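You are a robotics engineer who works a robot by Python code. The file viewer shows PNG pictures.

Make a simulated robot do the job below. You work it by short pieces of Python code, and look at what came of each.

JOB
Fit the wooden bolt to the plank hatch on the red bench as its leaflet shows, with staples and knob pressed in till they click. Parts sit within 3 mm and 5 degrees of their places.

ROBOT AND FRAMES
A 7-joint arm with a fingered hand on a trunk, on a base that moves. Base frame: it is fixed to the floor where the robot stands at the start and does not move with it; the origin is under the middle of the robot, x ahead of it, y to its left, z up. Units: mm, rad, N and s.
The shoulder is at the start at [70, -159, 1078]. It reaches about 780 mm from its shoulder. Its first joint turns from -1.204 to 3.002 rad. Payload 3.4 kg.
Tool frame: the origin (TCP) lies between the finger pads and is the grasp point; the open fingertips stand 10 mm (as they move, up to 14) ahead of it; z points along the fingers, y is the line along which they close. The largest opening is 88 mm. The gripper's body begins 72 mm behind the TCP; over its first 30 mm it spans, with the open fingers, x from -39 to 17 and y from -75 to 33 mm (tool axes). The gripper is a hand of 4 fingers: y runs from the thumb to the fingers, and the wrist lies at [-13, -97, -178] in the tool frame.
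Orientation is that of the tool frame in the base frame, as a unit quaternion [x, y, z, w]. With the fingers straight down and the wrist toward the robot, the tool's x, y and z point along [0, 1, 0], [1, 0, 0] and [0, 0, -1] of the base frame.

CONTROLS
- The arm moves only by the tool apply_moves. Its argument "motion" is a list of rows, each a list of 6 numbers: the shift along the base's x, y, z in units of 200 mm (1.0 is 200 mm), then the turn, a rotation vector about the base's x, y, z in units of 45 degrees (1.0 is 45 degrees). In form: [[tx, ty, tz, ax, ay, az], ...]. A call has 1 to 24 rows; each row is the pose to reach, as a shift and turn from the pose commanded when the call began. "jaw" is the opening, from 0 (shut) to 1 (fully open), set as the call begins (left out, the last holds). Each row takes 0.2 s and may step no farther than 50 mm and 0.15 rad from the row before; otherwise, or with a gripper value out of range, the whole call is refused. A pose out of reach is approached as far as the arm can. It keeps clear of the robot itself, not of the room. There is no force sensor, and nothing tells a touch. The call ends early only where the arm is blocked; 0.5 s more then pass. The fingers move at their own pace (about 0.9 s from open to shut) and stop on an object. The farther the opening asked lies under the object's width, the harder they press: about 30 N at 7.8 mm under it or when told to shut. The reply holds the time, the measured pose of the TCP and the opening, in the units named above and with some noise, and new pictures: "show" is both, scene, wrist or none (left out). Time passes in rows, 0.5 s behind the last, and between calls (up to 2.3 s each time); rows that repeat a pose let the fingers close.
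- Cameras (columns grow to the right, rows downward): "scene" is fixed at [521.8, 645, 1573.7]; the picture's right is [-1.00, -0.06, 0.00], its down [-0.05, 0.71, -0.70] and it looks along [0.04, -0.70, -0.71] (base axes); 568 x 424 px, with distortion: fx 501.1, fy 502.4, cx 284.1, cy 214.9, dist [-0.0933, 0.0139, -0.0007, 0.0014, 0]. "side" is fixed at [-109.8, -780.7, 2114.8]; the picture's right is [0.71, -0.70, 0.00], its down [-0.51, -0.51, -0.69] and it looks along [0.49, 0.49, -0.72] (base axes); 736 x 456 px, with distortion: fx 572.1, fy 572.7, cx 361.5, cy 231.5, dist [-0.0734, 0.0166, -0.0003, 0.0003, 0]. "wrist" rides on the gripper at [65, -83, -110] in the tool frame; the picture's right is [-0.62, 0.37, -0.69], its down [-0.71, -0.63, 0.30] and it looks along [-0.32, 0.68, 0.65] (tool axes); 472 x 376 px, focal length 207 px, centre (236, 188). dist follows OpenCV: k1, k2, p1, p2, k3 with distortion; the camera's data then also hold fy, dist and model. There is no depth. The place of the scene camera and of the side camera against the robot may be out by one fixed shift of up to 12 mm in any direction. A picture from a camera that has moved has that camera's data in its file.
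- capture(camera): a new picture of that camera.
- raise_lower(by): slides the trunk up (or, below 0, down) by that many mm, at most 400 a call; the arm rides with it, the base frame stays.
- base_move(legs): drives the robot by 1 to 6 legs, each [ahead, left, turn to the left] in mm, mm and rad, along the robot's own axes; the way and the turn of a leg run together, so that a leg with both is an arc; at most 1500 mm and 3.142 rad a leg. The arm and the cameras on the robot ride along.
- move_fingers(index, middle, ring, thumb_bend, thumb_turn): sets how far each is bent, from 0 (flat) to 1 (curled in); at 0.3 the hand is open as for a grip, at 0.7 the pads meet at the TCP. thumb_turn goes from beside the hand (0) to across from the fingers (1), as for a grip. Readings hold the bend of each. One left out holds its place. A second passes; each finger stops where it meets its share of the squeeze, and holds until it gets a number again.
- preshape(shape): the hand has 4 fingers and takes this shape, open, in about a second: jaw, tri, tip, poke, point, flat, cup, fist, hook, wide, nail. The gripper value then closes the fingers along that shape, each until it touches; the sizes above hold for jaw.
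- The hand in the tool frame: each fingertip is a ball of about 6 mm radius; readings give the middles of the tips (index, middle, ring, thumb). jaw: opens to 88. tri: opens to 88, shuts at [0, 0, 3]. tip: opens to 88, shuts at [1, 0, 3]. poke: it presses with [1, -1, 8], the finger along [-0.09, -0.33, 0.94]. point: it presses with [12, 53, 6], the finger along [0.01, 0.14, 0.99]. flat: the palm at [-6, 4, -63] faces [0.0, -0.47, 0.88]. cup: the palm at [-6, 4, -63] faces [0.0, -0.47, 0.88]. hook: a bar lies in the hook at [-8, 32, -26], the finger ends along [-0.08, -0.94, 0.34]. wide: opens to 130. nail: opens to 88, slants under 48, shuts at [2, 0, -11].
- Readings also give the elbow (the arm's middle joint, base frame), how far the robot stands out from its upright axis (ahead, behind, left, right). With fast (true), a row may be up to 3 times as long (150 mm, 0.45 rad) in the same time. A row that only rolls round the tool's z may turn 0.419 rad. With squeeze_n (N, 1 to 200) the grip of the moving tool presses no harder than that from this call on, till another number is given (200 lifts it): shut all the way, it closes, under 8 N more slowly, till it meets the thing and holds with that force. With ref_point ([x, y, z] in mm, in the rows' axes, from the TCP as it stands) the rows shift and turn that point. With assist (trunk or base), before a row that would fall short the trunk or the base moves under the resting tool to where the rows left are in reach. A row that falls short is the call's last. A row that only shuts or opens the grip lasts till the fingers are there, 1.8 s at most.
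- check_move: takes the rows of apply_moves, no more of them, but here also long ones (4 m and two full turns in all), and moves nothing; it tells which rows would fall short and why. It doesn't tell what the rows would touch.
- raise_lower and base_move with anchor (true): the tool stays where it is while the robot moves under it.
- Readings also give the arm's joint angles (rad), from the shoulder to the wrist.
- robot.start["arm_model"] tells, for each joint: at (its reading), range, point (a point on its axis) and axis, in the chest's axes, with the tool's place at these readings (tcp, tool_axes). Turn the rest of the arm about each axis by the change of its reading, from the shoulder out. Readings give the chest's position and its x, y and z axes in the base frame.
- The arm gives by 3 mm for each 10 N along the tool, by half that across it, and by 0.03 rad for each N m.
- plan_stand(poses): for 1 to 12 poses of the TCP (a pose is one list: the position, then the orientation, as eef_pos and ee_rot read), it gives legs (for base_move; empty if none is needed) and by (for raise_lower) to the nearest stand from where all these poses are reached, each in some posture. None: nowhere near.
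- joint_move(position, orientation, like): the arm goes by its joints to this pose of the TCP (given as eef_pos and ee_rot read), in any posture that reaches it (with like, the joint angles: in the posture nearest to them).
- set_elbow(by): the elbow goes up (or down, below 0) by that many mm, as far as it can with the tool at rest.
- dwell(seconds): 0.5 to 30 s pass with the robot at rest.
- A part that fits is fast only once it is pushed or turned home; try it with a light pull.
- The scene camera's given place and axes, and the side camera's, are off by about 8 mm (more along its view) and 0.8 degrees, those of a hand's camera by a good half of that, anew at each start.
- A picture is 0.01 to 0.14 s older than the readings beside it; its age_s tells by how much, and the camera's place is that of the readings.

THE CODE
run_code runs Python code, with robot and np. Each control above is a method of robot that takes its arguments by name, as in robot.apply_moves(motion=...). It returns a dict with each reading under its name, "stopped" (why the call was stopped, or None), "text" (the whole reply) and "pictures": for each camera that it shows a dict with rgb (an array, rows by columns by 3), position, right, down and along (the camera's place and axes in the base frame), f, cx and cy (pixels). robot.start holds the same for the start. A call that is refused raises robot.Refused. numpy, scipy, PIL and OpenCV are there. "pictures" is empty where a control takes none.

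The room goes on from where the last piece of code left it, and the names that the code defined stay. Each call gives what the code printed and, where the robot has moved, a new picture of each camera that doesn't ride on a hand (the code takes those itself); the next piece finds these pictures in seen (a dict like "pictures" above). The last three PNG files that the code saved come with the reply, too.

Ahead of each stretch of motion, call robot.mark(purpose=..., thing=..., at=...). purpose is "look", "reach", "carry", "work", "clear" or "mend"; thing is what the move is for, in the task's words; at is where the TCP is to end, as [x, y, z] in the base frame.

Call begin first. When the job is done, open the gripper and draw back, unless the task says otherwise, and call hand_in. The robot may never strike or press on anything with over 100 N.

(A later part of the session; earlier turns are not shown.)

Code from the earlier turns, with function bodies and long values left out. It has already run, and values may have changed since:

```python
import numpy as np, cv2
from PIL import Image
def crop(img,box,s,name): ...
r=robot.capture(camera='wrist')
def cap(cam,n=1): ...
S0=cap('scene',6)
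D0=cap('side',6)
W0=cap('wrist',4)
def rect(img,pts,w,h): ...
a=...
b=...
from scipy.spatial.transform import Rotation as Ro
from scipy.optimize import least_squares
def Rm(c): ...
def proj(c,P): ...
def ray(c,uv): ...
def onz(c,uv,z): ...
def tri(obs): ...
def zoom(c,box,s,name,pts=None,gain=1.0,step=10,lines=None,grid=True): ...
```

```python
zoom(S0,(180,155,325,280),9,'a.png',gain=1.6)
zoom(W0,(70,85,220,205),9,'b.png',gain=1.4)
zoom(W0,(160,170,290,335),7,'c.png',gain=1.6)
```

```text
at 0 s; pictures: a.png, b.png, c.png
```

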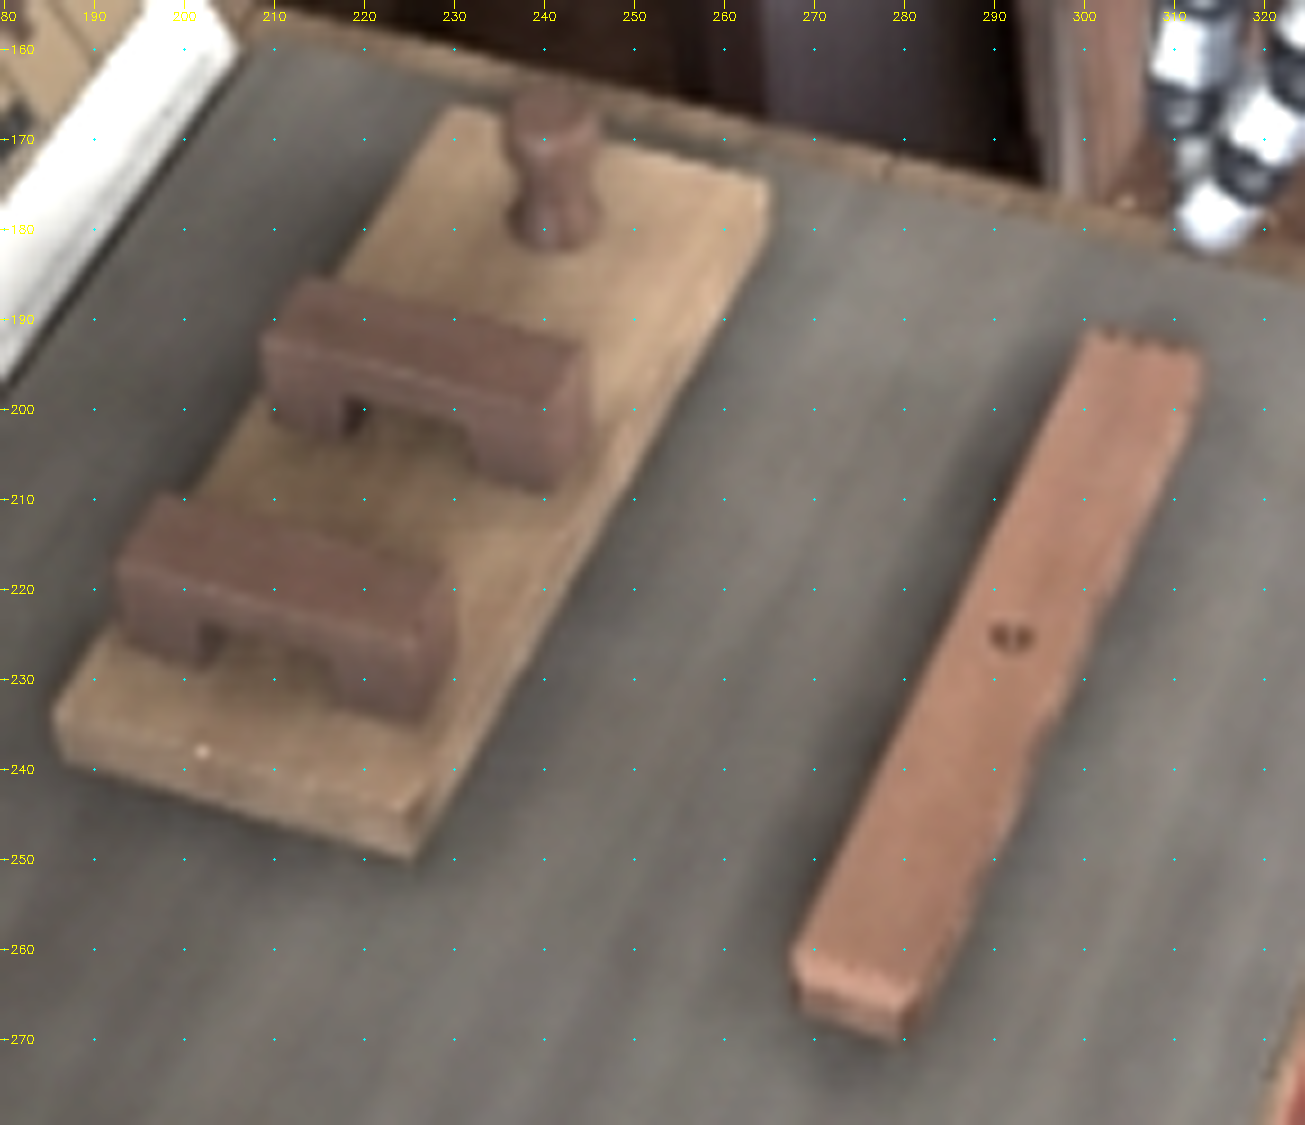

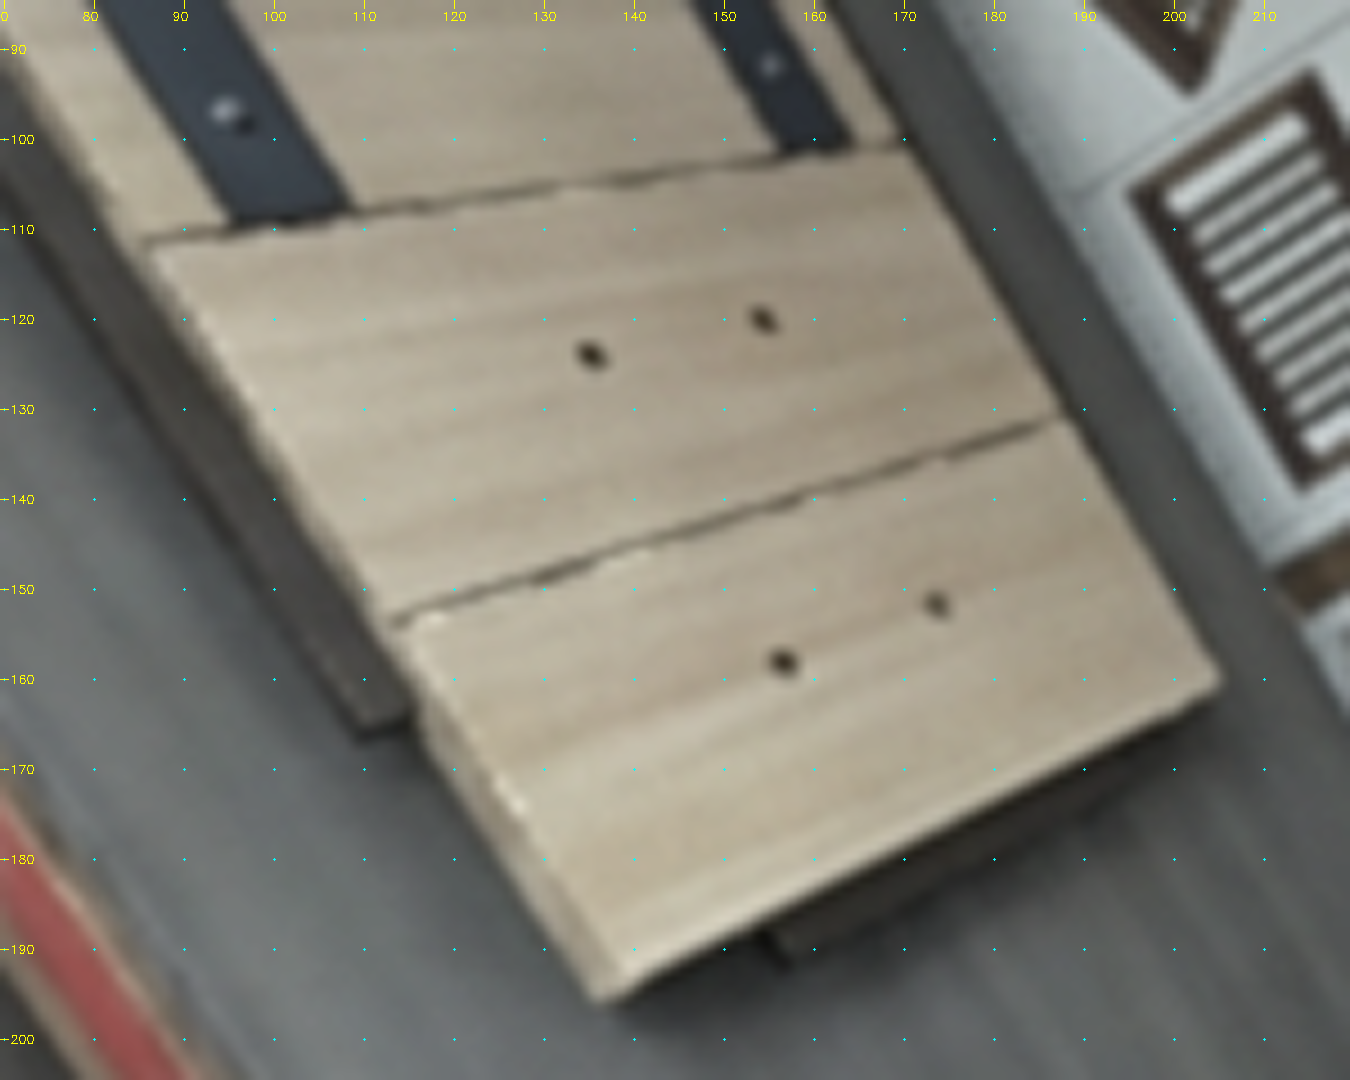

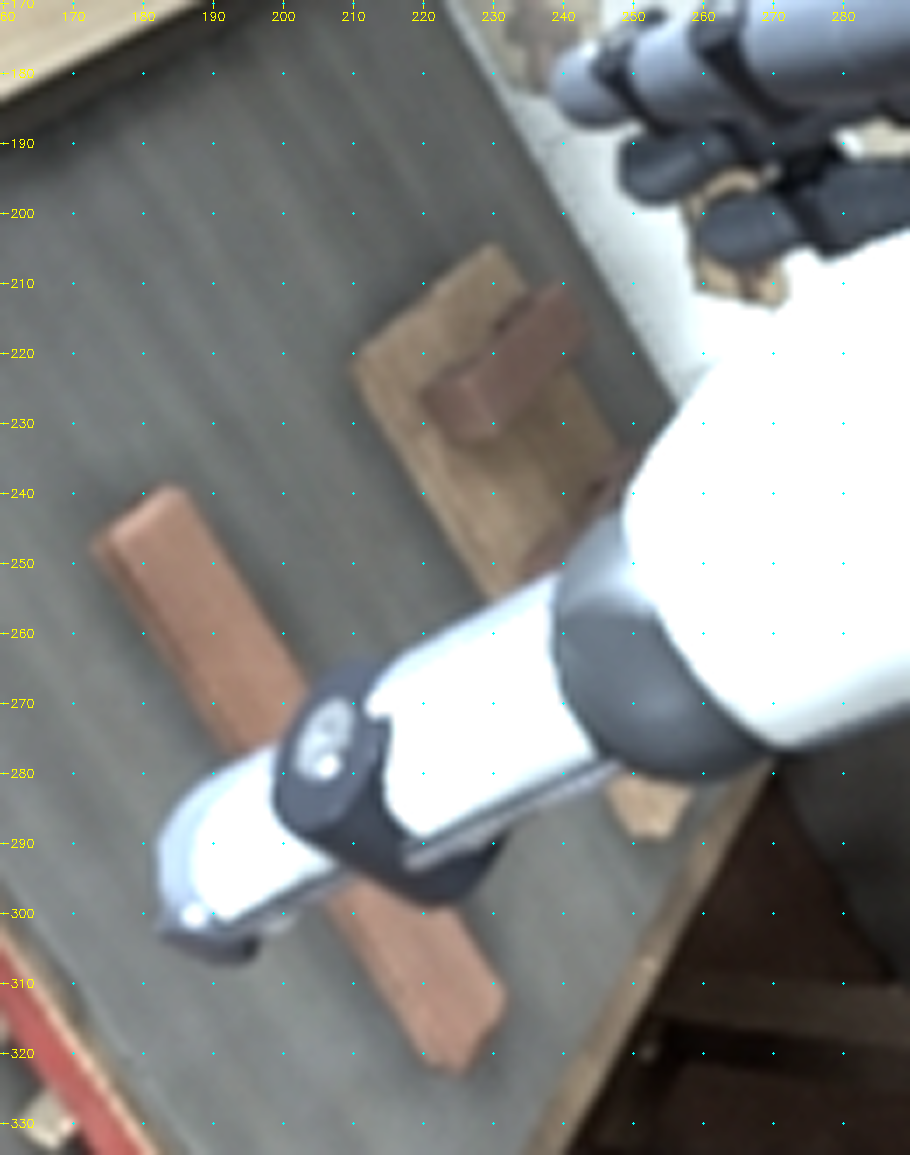

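```python
def blob(c,uv,r=4):
    g=c['rgb'].astype(float).mean(2); u,v=uv
    for it in range(3):
        x0,y0=int(round(u)),int(round(v)); w=g[y0-r-1:y0+r+2,x0-r-1:x0+r+2]
        yy,xx=np.mgrid[y0-r-1:y0+r+2,x0-r-1:x0+r+2]; d=np.hypot(xx-u,yy-v)
        bg=np.median(w[(d>r)&(d<r+1.5)]); m=np.clip(bg-w-0.15*(bg-w[d<=r].min()),0,None)*(d<=r)
        u,v=(m*xx).sum()/m.sum(),(m*yy).sum()/m.sum()
    return np.array([u,v])
OBS={}
def add(name,**k):
    OBS.setdefault(name,{}).update({a:np.array(b,float) for a,b in k.items()})
CAM={'S0':S0,'D0':D0,'W0':W0}
for n,s,d,w in [('H1',(174.4,324.9),(333.5,233.7),(173.6,151.7)),('H2',(202,334.2),(318.1,239.7),(156.5,158.1)),('H3',(149.8,368.5),(321,216.6),(154.3,120)),('H4',(178.5,379.2),(306.1,222),(135.2,124))]:
    add(n,S0=blob(S0,s),D0=blob(D0,d,3),W0=blob(W0,w,3))
add('C1',S0=(148.8,287.8),D0=(365.2,235.3),W0=(205.6,160))
add('C2',S0=(258.2,322.5),D0=(302.3,261.3),W0=(138.3,193.8))
add('G1',S0=(122.2,329.3),D0=(350.5,217.3),W0=(188,130.5))
add('G2',S0=(236.8,369.7),D0=(289,241),W0=(113.5,153.8))
add('G3',S0=(93.5,376.5),D0=(337,200.2),W0=(170.5,100.5))
add('G4',S0=(214,422.3),D0=(277,222.2),W0=(86,111.3))
add('BH',S0=blob(S0,(291.9,225.4)),D0=blob(D0,(346.1,318.1),3))
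add('T1',S0=(185,233.3),W0=(230.2,203.8))
add('T2',S0=(225.3,244.5),D0=(363.3,278.5),W0=(210.8,220.8))
add('T3',S0=(265.3,174.7),D0=(404.8,336.2),W0=(254,289.8))
add('T4',S0=(229.3,166),D0=(432.2,322))
add('Aa',S0=(192.3,217.3),D0=(390.8,266.7),W0=(239.5,209.5))
add('Ab',S0=(225.5,225.7),D0=(369.6,276.8),W0=(225.2,224))
add('Ac',S0=(229.5,217.2),D0=(374,282.5),W0=(230,231))
add('Ad',S0=(197.2,209.2),D0=(395.8,272.7),W0=(244,216.5))
add('Ba',S0=(208.2,192.5),D0=(405.5,285.5))
add('Bb',S0=(240.7,200),D0=(383.7,296))
add('Bc',S0=(244.5,192.5),D0=(388.3,302))
add('Bd',S0=(213,185),D0=(410.7,291.5))
add('Kt',S0=(240.9,167.7),D0=(412,312))
add('L1',S0=(206,160),D0=(380+487/6-.4,140+1112/6-.4))
add('L2',S0=(22/5-.4,40+655/5-.4),D0=(380+303/6-.4,140+95/6-.4),W0=(897/3-.33,311/3-.33))
add('L3',S0=(678/5-.4,40+75/5-.4),D0=(380+848/6-.4,140+625/6-.4))
for n,o in OBS.items():
    P,e=tri([(CAM[k],v) for k,v in o.items()]); print(n,P.round(1),e)
```

```text
H1 [731.9 178.9 792.9] [array([9.6, 4.6]), array([ 4.5, -2.8]), array([ 0.4, -1.1])]
H2 [679.5 193.6 791.9] [array([9.7, 4.6]), array([ 4.6, -2.6]), array([ 0.5, -1.1])]
H3 [756.6 266.6 792.2] [array([10.1,  5.2]), array([ 4.3, -2.9]), array([ 0.5, -0.7])]
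H4 [704.3 281.5 791.6] [array([10.1,  5.2]), array([ 4.4, -2.6]), array([ 0.7, -0.7])]
C1 [798.4 102.2 794.4] [array([9. , 4.3]), array([ 4.3, -3. ]), array([ 0.2, -1.1])]
C2 [583.1 160.7 789.2] [array([9.3, 4.6]), array([ 4.3, -2.1]), array([ 1.6, -1.3])]
G1 [824.  195.8 793.5] [array([9.8, 4.8]), array([ 4.3, -3.4]), array([ 0.1, -0.7])]
G2 [610.2 255.1 789. ] [array([9.9, 4.6]), array([ 4.7, -2.2]), array([ 0.7, -1.1])]
G3 [849.  288.1 793.1] [array([9.9, 4.3]), array([ 4.2, -3.3]), array([-0.5, -0.7])]
G4 [635.6 348.5 789.9] [array([10. ,  5.2]), array([ 4.3, -2.4]), array([ 0.9, -0.3])]
BH [536.5 -84.9 788.5] [array([7.2, 3.5]), array([ 5.1, -3.3])]
T1 [778.8 -61.8 771.6] [array([1.4, 3.5]), array([ 2.5, -0.1])]
T2 [668.  -19.  790.1] [array([8.6, 4.4]), array([ 4.2, -2.3]), array([ 1.4, -1.9])]
T3 [ 604.9 -244.3  791.3] [array([7.8, 2.7]), array([ 4.6, -2.5]), array([ 0.3, -2.6])]
T4 [ 697.1 -264.4  793.3] [array([6.2, 3.6]), array([ 4.6, -4. ])]
Aa [741.3 -61.9 822.8] [array([8.3, 3.9]), array([ 4.4, -2.9]), array([ 0.3, -1.5])]
Ab [669.4 -44.5 820.9] [array([8.3, 3.9]), array([ 4.5, -2.7]), array([ 0.5, -1.5])]
Ac [664.2 -68.1 821.1] [array([8.3, 4.1]), array([ 4.7, -3. ]), array([ 0.6, -1.3])]
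Ad [736.  -87.2 821.7] [array([8.1, 3.8]), array([ 4.5, -3.1]), array([ 0.2, -1.3])]
Ba [ 722.8 -138.   822.4] [array([7.1, 4. ]), array([ 4.6, -4. ])]
Bb [ 649.7 -120.7  821.8] [array([6.9, 3.8]), array([ 4.7, -3.7])]
Bc [ 644.  -144.5  821.7] [array([6.9, 3.8]), array([ 4.8, -3.8])]
Bd [ 716.8 -163.2  822.2] [array([6.8, 3.9]), array([ 4.5, -4. ])]
Kt [ 661.1 -217.7  829.5] [array([6.5, 3.7]), array([ 4.7, -3.9])]
L1 [ 765.6 -316.9  764.7] [array([6.2, 3.7]), array([ 4.6, -4.3])]
L2 [1019.8   49.1 1030. ] [array([10.5,  5.3]), array([ 3.7, -4.6]), array([-0.4, -1.1])]
L3 [ 908.5 -356.7 1028.9] [array([5.8, 4.5]), array([ 3.6, -4.8])]
at 0 s; pictures: none, as the robot has not moved
```

```python
st=robot.start
Rt=Ro.from_quat(st['ee_rot']).as_matrix(); pt=np.array(st['eef_pos'])
tipsW=pt+np.array(st['fingertips'])@Rt.T
print(tipsW)
for i in range(4):
    p=robot.capture(camera='wrist')['pictures']['wrist']; print(p['position'],p['right'],p['along'],p['age_s'])
print('mount',Rt.T@(W0['position']-pt), Rm(W0)@Rt)
print(proj(W0,tipsW),proj(S0,tipsW),proj(D0,tipsW))
zoom(W0,(170,150,320,320),7,'a.png',pts=proj(W0,tipsW))
zoom(S0,(295,90,420,195),10,'b.png',pts=proj(S0,tipsW))
zoom(D0,(230,160,310,230),12,'c.png',pts=proj(D0,tipsW))
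```

```text
[[ 491.09726898  123.00273102 1120.33833484]
 [ 491.79499119  109.00500881 1118.71754598]
 [ 492.49950295   95.30049705 1121.89717185]
 [ 392.29849415  117.80150585 1121.27072349]]
[ 359.   183.7 1231. ] [ 0.3688 -0.621   0.6915] [ 0.683  -0.3236 -0.6548] 0.021
[ 359.   183.7 1231. ] [ 0.3688 -0.621   0.6915] [ 0.683  -0.3236 -0.6548] 0.021
[ 359.   183.7 1231. ] [ 0.3688 -0.621   0.6915] [ 0.683  -0.3236 -0.6548] 0.021
[ 359.   183.7 1231. ] [ 0.3688 -0.621   0.6915] [ 0.683  -0.3236 -0.6548] 0.021
mount [  65.85359883  -83.65359883 -108.48875021] [[-0.62005401  0.3678459  -0.69298082]
 [-0.71429444 -0.63003762  0.30469007]
 [-0.32452499  0.68391665  0.65340764]]
[[247.23794425 180.92467884]
 [255.49114311 192.20728222]
 [267.09396915 201.21812821]
 [195.44128291 294.39406639]] [[330.80615518 176.57116688]
 [330.21041975 170.80887352]
 [329.84494142 162.73193353]
 [402.69416695 176.74336557]] [[280.02017189 200.66973146]
 [283.77369771 203.68477664]
 [287.3094593  205.28568952]
 [250.06272105 220.75578221]]
at 0 s; pictures: a.png, b.png, c.png
```

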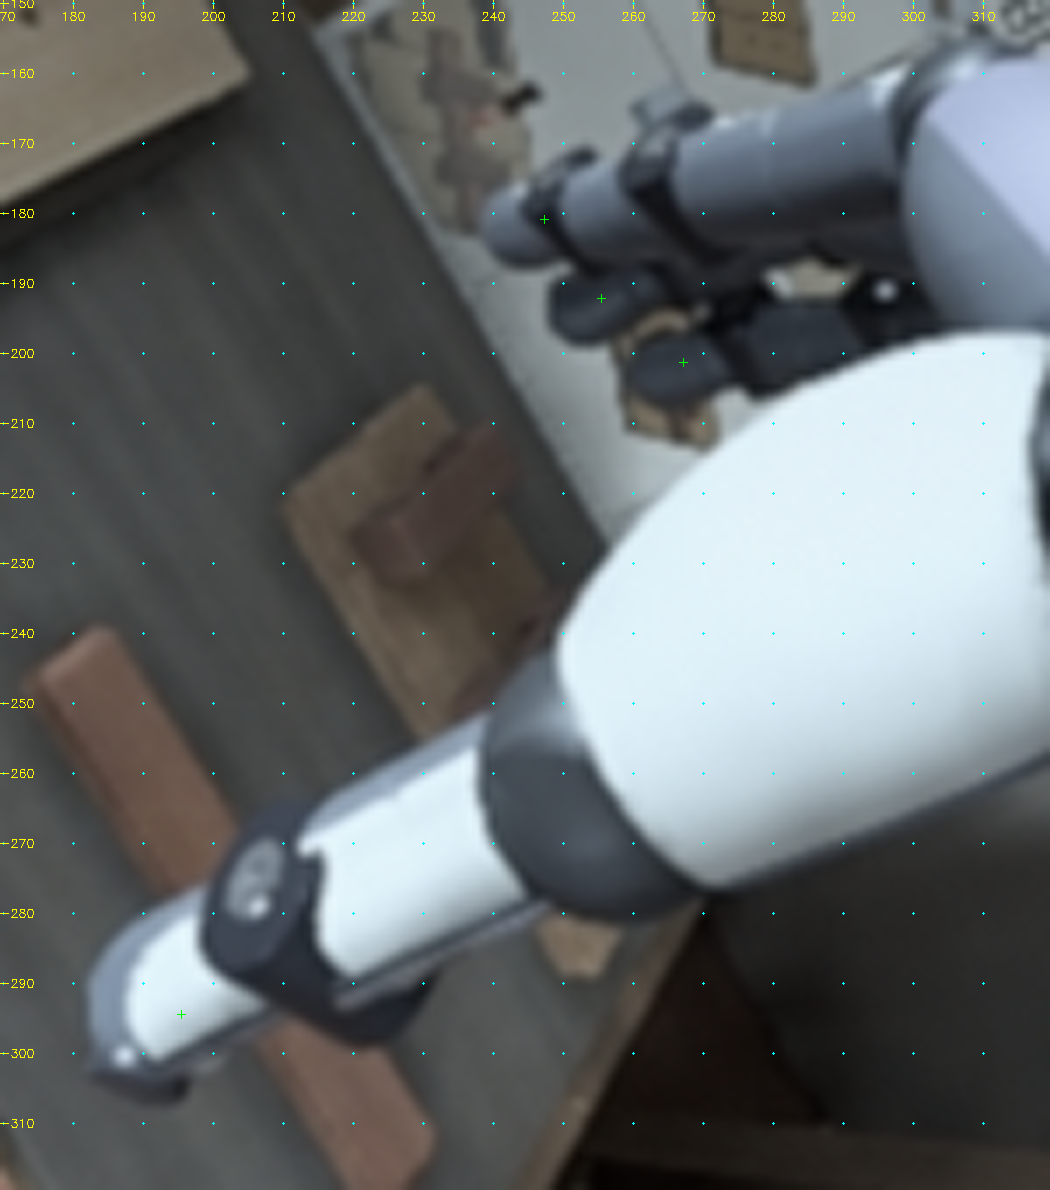

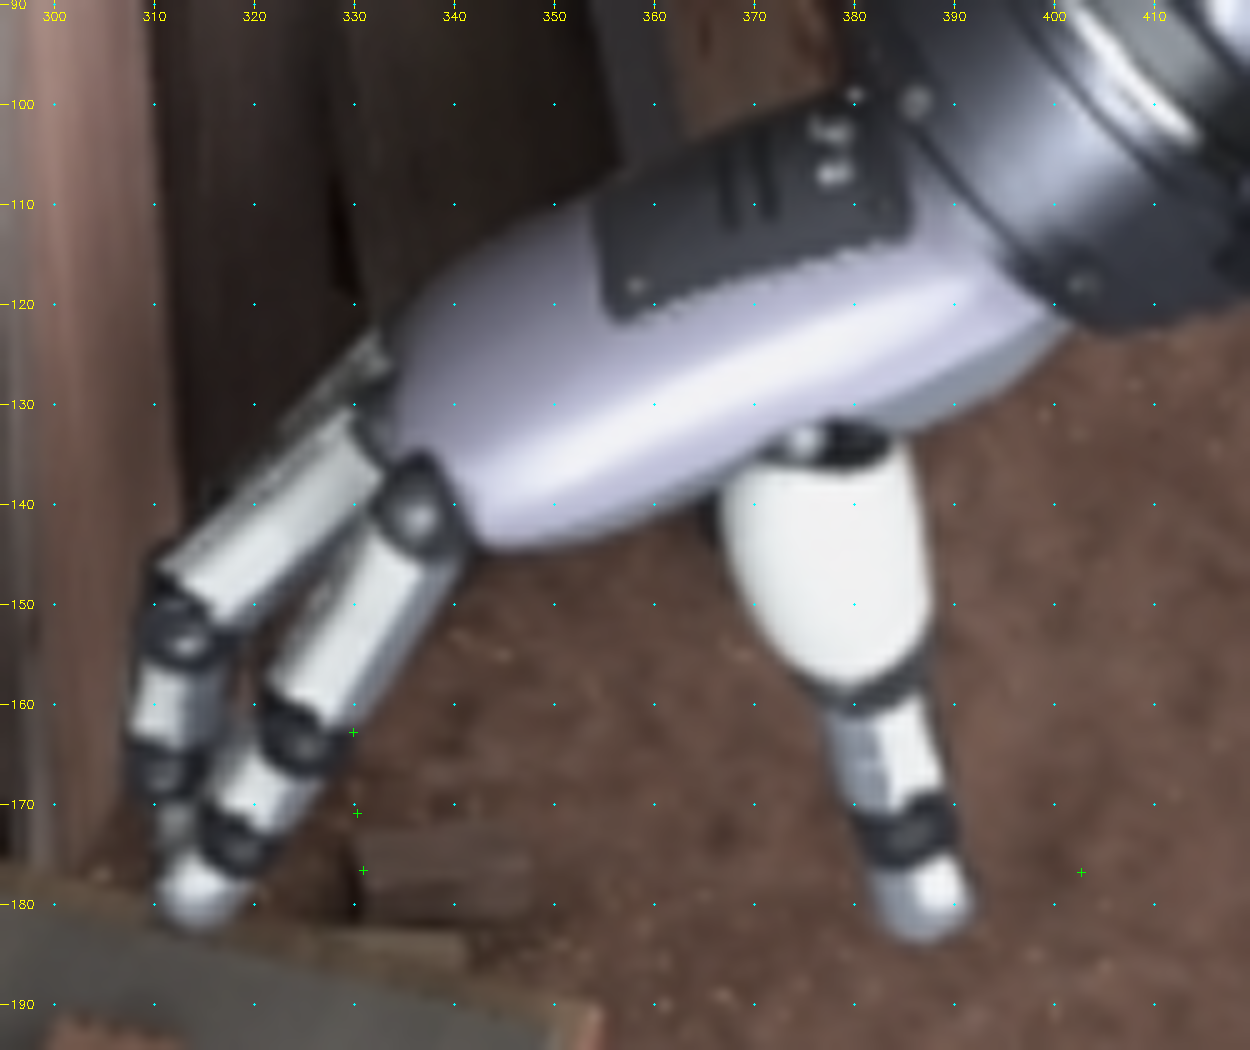

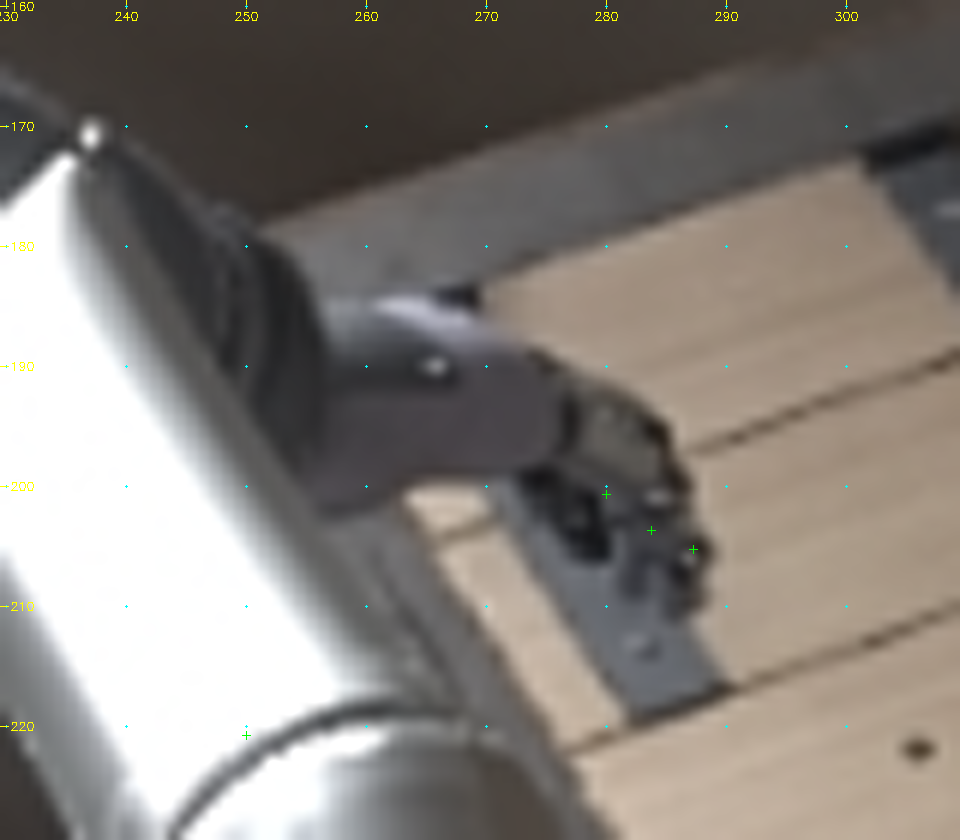

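```python
FIX={}  # name -> (xyz, sigma)
for n,P in zip(['ti0','tm0','tr0','tt0'],tipsW): FIX[n]=(P,0.8)
add('ti0',W0=(244.7,181.3),S0=(314.2,178.7),D0=(278.5,204.5))
add('tm0',W0=(254,192.9),D0=(282.2,207.6))
add('tr0',W0=(265,202),D0=(286,209.3))
add('tt0',W0=(192.5,295),S0=(386.8,179.5))
LEVEL=[['H1','H2','H3','H4','C1','C2','G1','G2','G3','G4'],['T1','T2','T3','T4'],['Aa','Ab','Ac','Ad','Ba','Bb','Bc','Bd']]
def adj(c,x):
    c2=dict(c); R=Rm(c); c2['position']=np.array(c['position'])+R.T@x[:3]
    R2=Ro.from_rotvec(x[3:6]).as_matrix()@R; c2['right'],c2['down'],c2['along']=R2; return c2
CAL={'S':np.zeros(6),'D':np.zeros(6),'W':np.zeros(6)}
PTS={}
def sig(n,k):
    return 0.25 if n[0]=='H' or n=='BH' else (1.0 if n[0] in 'tL' else 0.6)
def BA(verbose=True):
    names=[n for n in OBS if len(OBS[n])>1 or n in FIX]; wk=[k for k in CAM if k[0]=='W' and any(k in OBS[n] for n in names)]
    P0=[PTS[n] if n in PTS else (FIX[n][0] if n in FIX else tri([(CAM[k],v) for k,v in OBS[n].items()])[0]) for n in names]
    x0=np.r_[CAL['S'],CAL['D'],CAL['W'],np.zeros(6*len(wk)),np.ravel(P0)]
    idx={n:i for i,n in enumerate(names)}
    by={k:[n for n in names if k in OBS[n]] for k in CAM}
    def cams(x):
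        C={}
        for k in CAM:
            if not by[k]: continue
            j='SDW'.index(k[0]); C[k]=adj(CAM[k],x[6*j:6*j+6])
            if k in wk: i=18+6*wk.index(k); C[k]=adj(C[k],x[i:i+6])
        return C
    def f(x):
        C=cams(x); P=x[18+6*len(wk):].reshape(-1,3); r=[]
        for k in C:
            ns=by[k]; e=proj(C[k],P[[idx[n] for n in ns]])-np.array([OBS[n][k] for n in ns])
            r.append((e/np.array([sig(n,k) for n in ns])[:,None]).ravel())
        for n in FIX:
            if n in idx: r.append((P[idx[n]]-FIX[n][0])/FIX[n][1])
        for L in LEVEL:
            z=P[[idx[n] for n in L if n in idx],2]; r.append((z-z.mean())/0.3)
        r+= [x[0:3]/10,x[3:6]/0.012,x[6:9]/10,x[9:12]/0.012,x[12:15]/3,x[15:18]/0.006]
        for i in range(len(wk)): r+=[x[18+6*i:21+6*i]/0.4,x[21+6*i:24+6*i]/0.0015]
        return np.concatenate(r)
    s=least_squares(f,x0,loss='soft_l1',f_scale=2,x_scale='jac'); x=s.x
    CAL['S'],CAL['D'],CAL['W']=x[:6],x[6:12],x[12:18]
    P=x[18+6*len(wk):].reshape(-1,3); C=cams(x)
    sd=np.sqrt(np.diag(np.linalg.pinv(s.jac.T@s.jac))); 
    for n in names: PTS[n]=P[idx[n]]
    print('cost',s.cost,len(s.fun)-len(x)); 
    for j,k in enumerate('SDW'): print(k,CAL[k][:3].round(1),np.degrees(CAL[k][3:]).round(2),'+-',sd[6*j:6*j+3].round(1),np.degrees(sd[6*j+3:6*j+6]).round(2))
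    for i,k in enumerate(wk): print(k,x[18+6*i:21+6*i].round(2),np.degrees(x[21+6*i:24+6*i]).round(2))
    if verbose:
      for n in names: print(n,PTS[n].round(1),sd[18+6*len(wk):].reshape(-1,3)[idx[n]].round(1),{k:tuple((proj(C[k],PTS[n])[0]-v).round(1).tolist()) for k,v in OBS[n].items()})
    return C
CC=BA()
```

```text
cost 16.668165509590533 101
S [15.8 -8.5  2.9] [ 0.55 -0.57  0.53] +- [4.3 3.5 4.8] [0.26 0.32 0.24]
D [-6.7 -4.6  3.8] [-0.19 -0.4  -0.08] +- [6.8 5.9 8.9] [0.21 0.25 0.27]
W [ 1.6 -0.9 -2.1] [ 0.02 -0.04  0.11] +- [0.9 1.1 1.6] [0.24 0.22 0.23]
W0 [ 0.03 -0.02 -0.04] [ 0.   -0.    0.01]
H1 [720.5 177.4 804.5] [2.6 1.9 3. ] {'S0': (0.1, 0.1), 'D0': (0.2, 0.1), 'W0': (-0.0, -0.0)}
H2 [668.5 192.1 804.5] [2.3 1.8 3. ] {'S0': (0.0, 0.0), 'D0': (0.2, 0.1), 'W0': (-0.1, -0.0)}
H3 [744.7 263.7 804.4] [2.8 2.1 3. ] {'S0': (0.1, 0.0), 'D0': (0.0, -0.1), 'W0': (0.1, -0.0)}
H4 [692.7 278.4 804.5] [2.5 2.1 3. ] {'S0': (-0.0, 0.0), 'D0': (-0.0, 0.1), 'W0': (0.1, -0.0)}
C1 [786.5 101.7 804.5] [3.1 2.2 3. ] {'S0': (-0.2, 0.0), 'D0': (-0.1, 0.1), 'W0': (-0.1, 0.2)}
C2 [572.6 160.6 804.5] [1.9 1.8 3. ] {'S0': (0.0, 0.1), 'D0': (-0.5, -0.0), 'W0': (0.5, 0.0)}
G1 [811.7 194.  804.5] [3.3 2.3 3. ] {'S0': (0.0, -0.0), 'D0': (0.0, -0.4), 'W0': (-0.0, 0.2)}
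G2 [599.5 252.7 804.4] [2.1 2.  3. ] {'S0': (-0.0, -0.6), 'D0': (0.1, 0.0), 'W0': (-0.4, -0.4)}
G3 [836.  285.3 804.4] [3.6 2.6 3. ] {'S0': (-0.2, -0.8), 'D0': (-0.2, -0.3), 'W0': (-0.8, -0.2)}
G4 [624.6 344.2 804.5] [2.3 2.4 3. ] {'S0': (-0.5, -0.4), 'D0': (-0.2, 0.2), 'W0': (-0.6, 0.0)}
BH [525.1 -82.8 800.2] [2.1 2.1 2.9] {'S0': (0.1, 0.0), 'D0': (0.1, -0.0)}
T1 [745.9 -41.5 801.5] [3.1 2.6 3.2] {'S0': (-0.1, 0.3), 'W0': (0.2, 0.4)}
T2 [657.4 -17.4 801.5] [2.5 2.2 3.2] {'S0': (0.0, 0.5), 'D0': (-0.3, 0.5), 'W0': (1.1, -0.2)}
T3 [ 595.4 -239.3  801.5] [2.8 3.  3.2] {'S0': (0.2, -0.5), 'D0': (-0.2, 0.0), 'W0': (-0.1, -0.4)}
T4 [ 684.1 -262.   801.5] [3.3 3.2 3.2] {'S0': (-0.1, -0.1), 'D0': (-0.2, 0.1)}
Aa [730.6 -60.3 831.4] [2.9 2.4 2.8] {'S0': (-0.2, 0.2), 'D0': (0.1, 0.2), 'W0': (-0.0, 0.2)}
Ab [658.9 -42.3 831.4] [2.4 2.2 2.8] {'S0': (-0.2, 0.3), 'D0': (-0.1, 0.1), 'W0': (0.2, 0.2)}
Ac [653.9 -65.8 831.4] [2.5 2.3 2.8] {'S0': (-0.1, 0.5), 'D0': (0.1, -0.2), 'W0': (0.3, 0.5)}
Ad [724.9 -84.9 831.4] [2.9 2.4 2.8] {'S0': (-0.2, -0.0), 'D0': (-0.1, -0.2), 'W0': (-0.0, 0.3)}
Ba [ 709.9 -137.   831.4] [3.  2.7 2.8] {'S0': (0.1, -0.1), 'D0': (0.0, -0.2)}
Bb [ 637.3 -119.3  831.4] [2.6 2.5 2.8] {'S0': (-0.1, -0.1), 'D0': (-0.1, 0.0)}
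Bc [ 631.7 -142.8  831.4] [2.6 2.6 2.8] {'S0': (0.1, -0.0), 'D0': (0.0, -0.1)}
Bd [ 703.7 -161.8  831.4] [3.  2.8 2.8] {'S0': (0.0, -0.2), 'D0': (-0.2, -0.2)}
Kt [ 648.5 -215.5  838.1] [2.9 3.  3.3] {'S0': (-0.0, -0.0), 'D0': (-0.0, 0.0)}
L1 [ 752.  -314.5  771.8] [4.3 4.1 4.7] {'S0': (-0.1, -0.0), 'D0': (-0.1, 0.1)}
L2 [1009.1   47.3 1034.7] [4.5 3.2 3. ] {'S0': (0.2, 0.2), 'D0': (0.1, -0.8), 'W0': (0.0, 0.4)}
L3 [ 895.3 -356.8 1032.2] [4.4 4.3 3.5] {'S0': (-0.3, -0.2), 'D0': (-0.2, 0.3)}
ti0 [ 491.4  123.3 1120.1] [0.7 0.7 0.7] {'W0': (0.2, 0.3), 'S0': (0.4, -0.4), 'D0': (-0.2, -0.2)}
tm0 [ 491.9  108.9 1118.9] [0.7 0.7 0.7] {'W0': (-0.4, 0.1), 'D0': (-0.0, -0.3)}
tr0 [ 492.6   95.2 1121.9] [0.7 0.7 0.7] {'W0': (-0.1, 0.0), 'D0': (-0.3, -0.3)}
tt0 [ 392.   117.7 1121.1] [0.7 0.7 0.7] {'W0': (0.0, -0.4), 'S0': (0.4, -0.5)}
at 0 s; pictures: none, as the robot has not moved
```

```python
def cal(c,k): return adj(c,CAL[k])
ang=np.radians(-15.7); U=np.array([np.cos(ang),np.sin(ang),0]); V=np.array([-np.sin(ang),np.cos(ang),0]); Z=np.array([0,0,1.])
def ortho(c,O,e1,e2,r1,r2,s=4,gain=1.5,step=10):
    a=np.arange(r1[0],r1[1],1/s); b=np.arange(r2[1],r2[0],-1/s); A,B=np.meshgrid(a,b)
    P=np.asarray(O,float)+A.reshape(-1,1)*e1+B.reshape(-1,1)*e2
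    uv=proj(c,P).astype(np.float32).reshape(A.shape+(2,))
    im=np.clip(cv2.remap(c['rgb'],uv[...,0],uv[...,1],cv2.INTER_CUBIC).astype(float)*gain,0,255).astype(np.uint8)
    for x in range(-(-r1[0]//step)*step,r1[1],step):
        X=int(round((x-r1[0])*s)); 
        if x%(2*step)==0 or s>=5: cv2.putText(im,str(x),(X-10,12),0,0.35,(255,255,0),1)
        for y in range(-(-r2[0]//step)*step,r2[1],step):
            Y=int(round((r2[1]-y)*s)); cv2.circle(im,(X,Y),1,(0,255,255) if (x and y) else (0,255,0),-1)
            if x==-(-r1[0]//step)*step: cv2.putText(im,str(y),(2,Y+4),0,0.35,(255,255,0),1)
    return im
def save(ims,name,ax=1): Image.fromarray(np.concatenate(ims,ax)).save(name)
save([ortho(CC[k],PTS['BH'],V,U,(-130,130),(-30,30),5) for k in ['S0','D0','W0']],'a.png',0)
O=(PTS['Aa']+PTS['Ab']+PTS['Ac']+PTS['Ad'])/4; print(O)
save([ortho(CC[k],O,U,V,(-60,60),(-190,40),4) for k in ['S0','D0','W0']],'b.png')
save([ortho(CC[k],[500,0,0]+Z*785,np.array([1.,0,0]),np.array([0,1.,0]),(-350,350),(-400,600),1,step=50) for k in ['S0','D0']],'c.png')
def quat(yaw): return (Ro.from_euler('z',yaw)*Ro.from_quat([0.70711,0.70711,0,0])).as_quat()
q=quat(ang)
pl=[(692,-63,825),(671,-140,825),(694,185,820),(719,271,820),(719,271,880),(501,-168,795),(636,-22,815),(683,143,815),(648,-215,832),(707,228,850),(648,-215,890)]
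print(robot.plan_stand(poses=[list(map(float,p))+q.tolist() for p in pl]))
print('base front corner',onz(CC['S0'],[[392,352],[410,335],[490,335],[391,420]],250), onz(CC['S0'],[[384,365],[384,420]],100))
print('bench edge',onz(CC['S0'],[[355,191],[275,420],[340,190]],783))
```

```text
[692.07255845 -63.2994224  831.41289268]
{'stopped': None, 'text': 'legs: [[150.0, 225.0, 0.0]]\nby: 0.0', 'legs': [[150.0, 225.0, 0.0]], 'by': 0.0, 'pictures': {}}
base front corner [[ 217.33472359 -107.53148111  250.        ]
 [ 157.90796006 -168.34791273  250.        ]
 [ -90.25182261 -182.09968753  250.        ]
 [ 235.3974189    97.84404655  250.        ]] [[ 214.18604723 -143.09505581  100.        ]
 [ 225.81831043   38.19179493  100.        ]]
bench edge [[ 385.57608214 -218.20742872  783.        ]
 [ 530.29151927  325.53493172  783.        ]
 [ 420.35215237 -218.81804661  783.        ]]
at 0 s; pictures: scene, side, a.png, b.png, c.png
```

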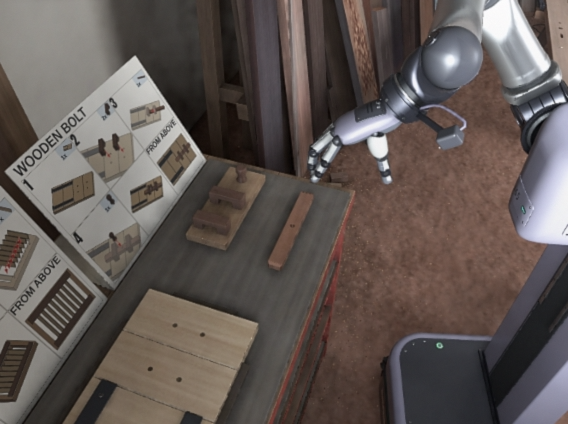

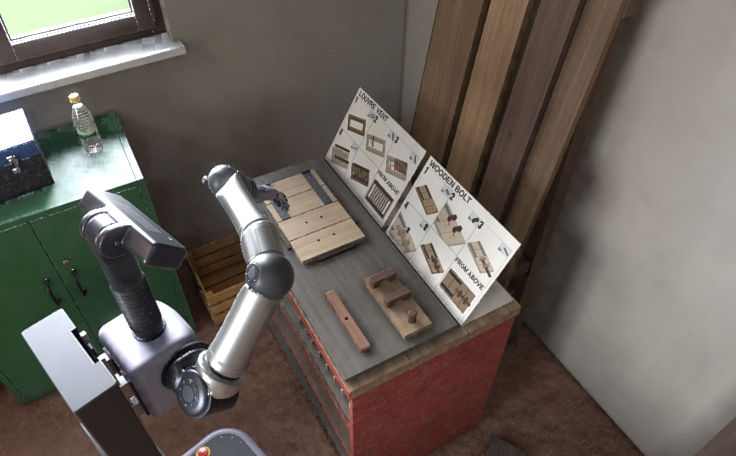

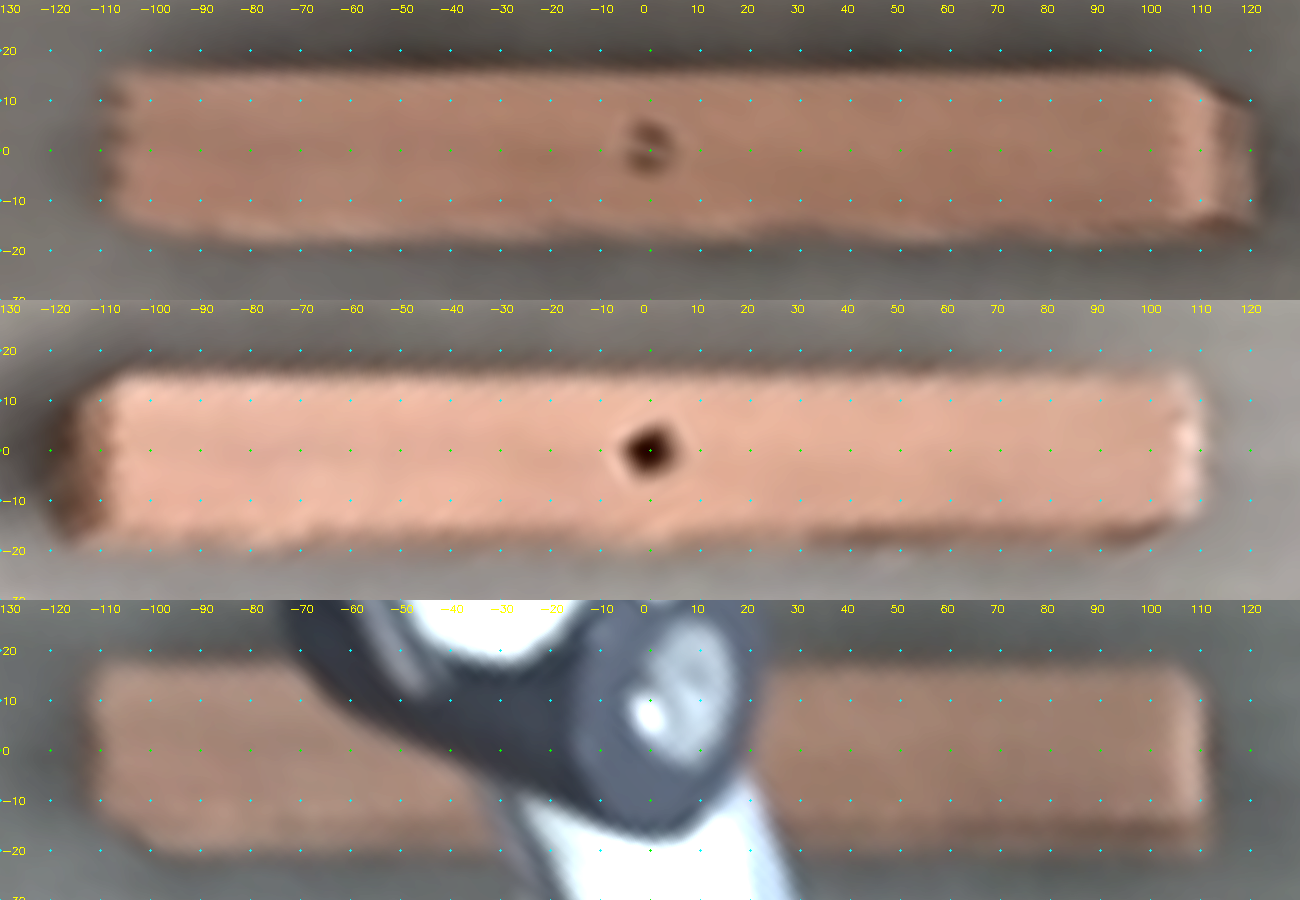

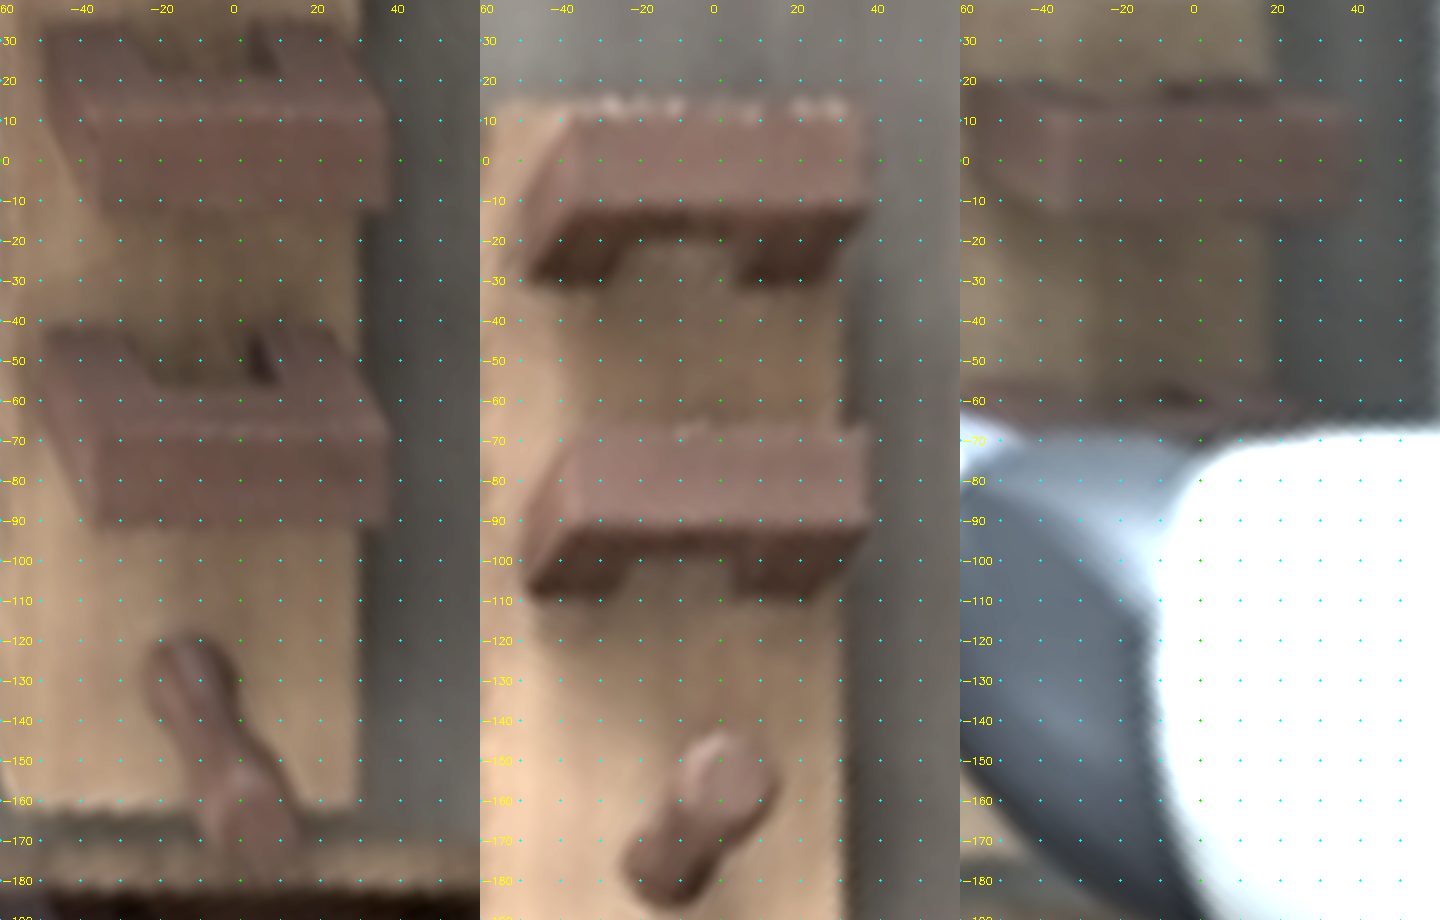

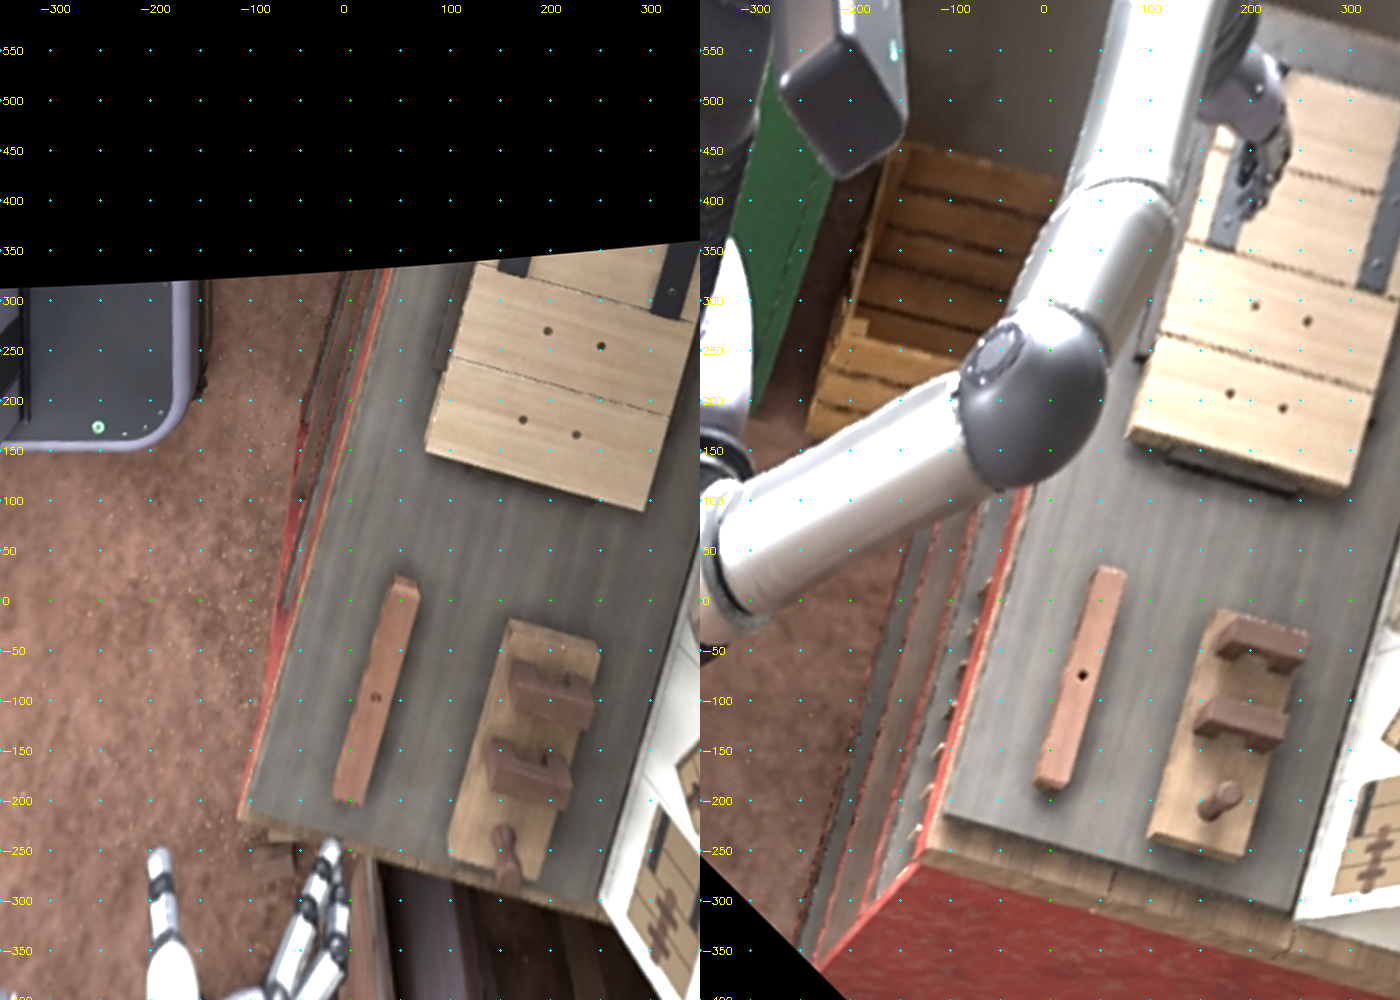

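```python
print('crate/cabinet floor',onz(CC['D0'],[[213,320],[197,322],[160,350],[10,402]],0).round())
print('crate top',onz(CC['D0'],[[205,292],[187,252],[238,234]],280).round())
def uvz(u,v,z): return u*U+v*V+z*Z
def touv(P): P=np.asarray(P,float); return np.stack([P@U,P@V,P@Z],-1)
for n in ['H1','H2','H3','H4','BH','Kt']: print(n,touv(PTS[n]).round(1))
seq=[(683,126,880),(683,126,822),(683,126,880),(619,456,880),(619,456,815),(619,456,880),(683,46,880),(683,46,822),(683,46,880),(619,366,880),(619,366,815),(619,366,880),(528,-26,860),(528,-26,793),(528,-26,850),(619,150,815),(619,322,812),(619,322,880),(683,-32,890),(683,-32,830),(683,-32,890),(619,411,890),(619,411,835)]
for ub,vb in [(90,320),(110,300),(70,300),(110,350),(110,260)]:
    rows=[list((np.array([u-ub,v-vb,z])-pt)/200)+[0,0,0] for u,v,z in seq]
    try:
        r=robot.check_move(motion=[[float(x) for x in r] for r in rows[:12]]); r2=robot.check_move(motion=[[float(x) for x in r] for r in rows[12:]]); print(ub,vb,r['text'],'|',r2['text'])
    except robot.Refused as e: print(e)
```

```text
crate/cabinet floor [[ 478.  749.    0.]
 [ 420.  791.    0.]
 [ 221.  780.    0.]
 [-363.  996.    0.]]
crate top [[457. 686. 280.]
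 [526. 925. 280.]
 [749. 856. 280.]]
H1 [645.6 365.8 804.5]
H2 [591.6 365.8 804.5]
H3 [645.5 455.4 804.4]
H4 [591.6 455.4 804.5]
BH [527.9  62.4 800.2]
Kt [682.7 -32.  838.1]
90 320 every row is in reach
fingertips at the last pose, as now bent (base frame): [[577.0, 52.0, 878.0], [578.0, 38.0, 877.0], [578.0, 24.0, 880.0], [478.0, 47.0, 879.0]] | every row is in reach
fingertips at the last pose, as now bent (base frame): [[577.0, 97.0, 833.0], [578.0, 83.0, 832.0], [578.0, 69.0, 835.0], [478.0, 92.0, 834.0]]
110 300 every row is in reach
fingertips at the last pose, as now bent (base frame): [[557.0, 72.0, 878.0], [558.0, 58.0, 877.0], [558.0, 44.0, 880.0], [458.0, 67.0, 879.0]] | every row is in reach
fingertips at the last pose, as now bent (base frame): [[557.0, 117.0, 833.0], [558.0, 103.0, 832.0], [558.0, 89.0, 835.0], [458.0, 112.0, 834.0]]
70 300 every row is in reach
fingertips at the last pose, as now bent (base frame): [[597.0, 72.0, 878.0], [598.0, 58.0, 877.0], [598.0, 44.0, 880.0], [498.0, 67.0, 879.0]] | every row is in reach
fingertips at the last pose, as now bent (base frame): [[597.0, 117.0, 833.0], [598.0, 103.0, 832.0], [598.0, 89.0, 835.0], [498.0, 112.0, 834.0]]
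110 350 every row is in reach
fingertips at the last pose, as now bent (base frame): [[557.0, 22.0, 878.0], [558.0, 8.0, 877.0], [558.0, -6.0, 880.0], [458.0, 17.0, 879.0]] | every row is in reach
fingertips at the last pose, as now bent (base frame): [[557.0, 67.0, 833.0], [558.0, 53.0, 832.0], [558.0, 39.0, 835.0], [458.0, 62.0, 834.0]]
110 260 every row is in reach
fingertips at the last pose, as now bent (base frame): [[557.0, 112.0, 878.0], [558.0, 98.0, 877.0], [558.0, 84.0, 880.0], [458.0, 107.0, 879.0]] | every row is in reach
fingertips at the last pose, as now bent (base frame): [[557.0, 157.0, 833.0], [558.0, 143.0, 832.0], [558.0, 129.0, 835.0], [458.0, 152.0, 834.0]]
at 0 s; pictures: scene, side
```

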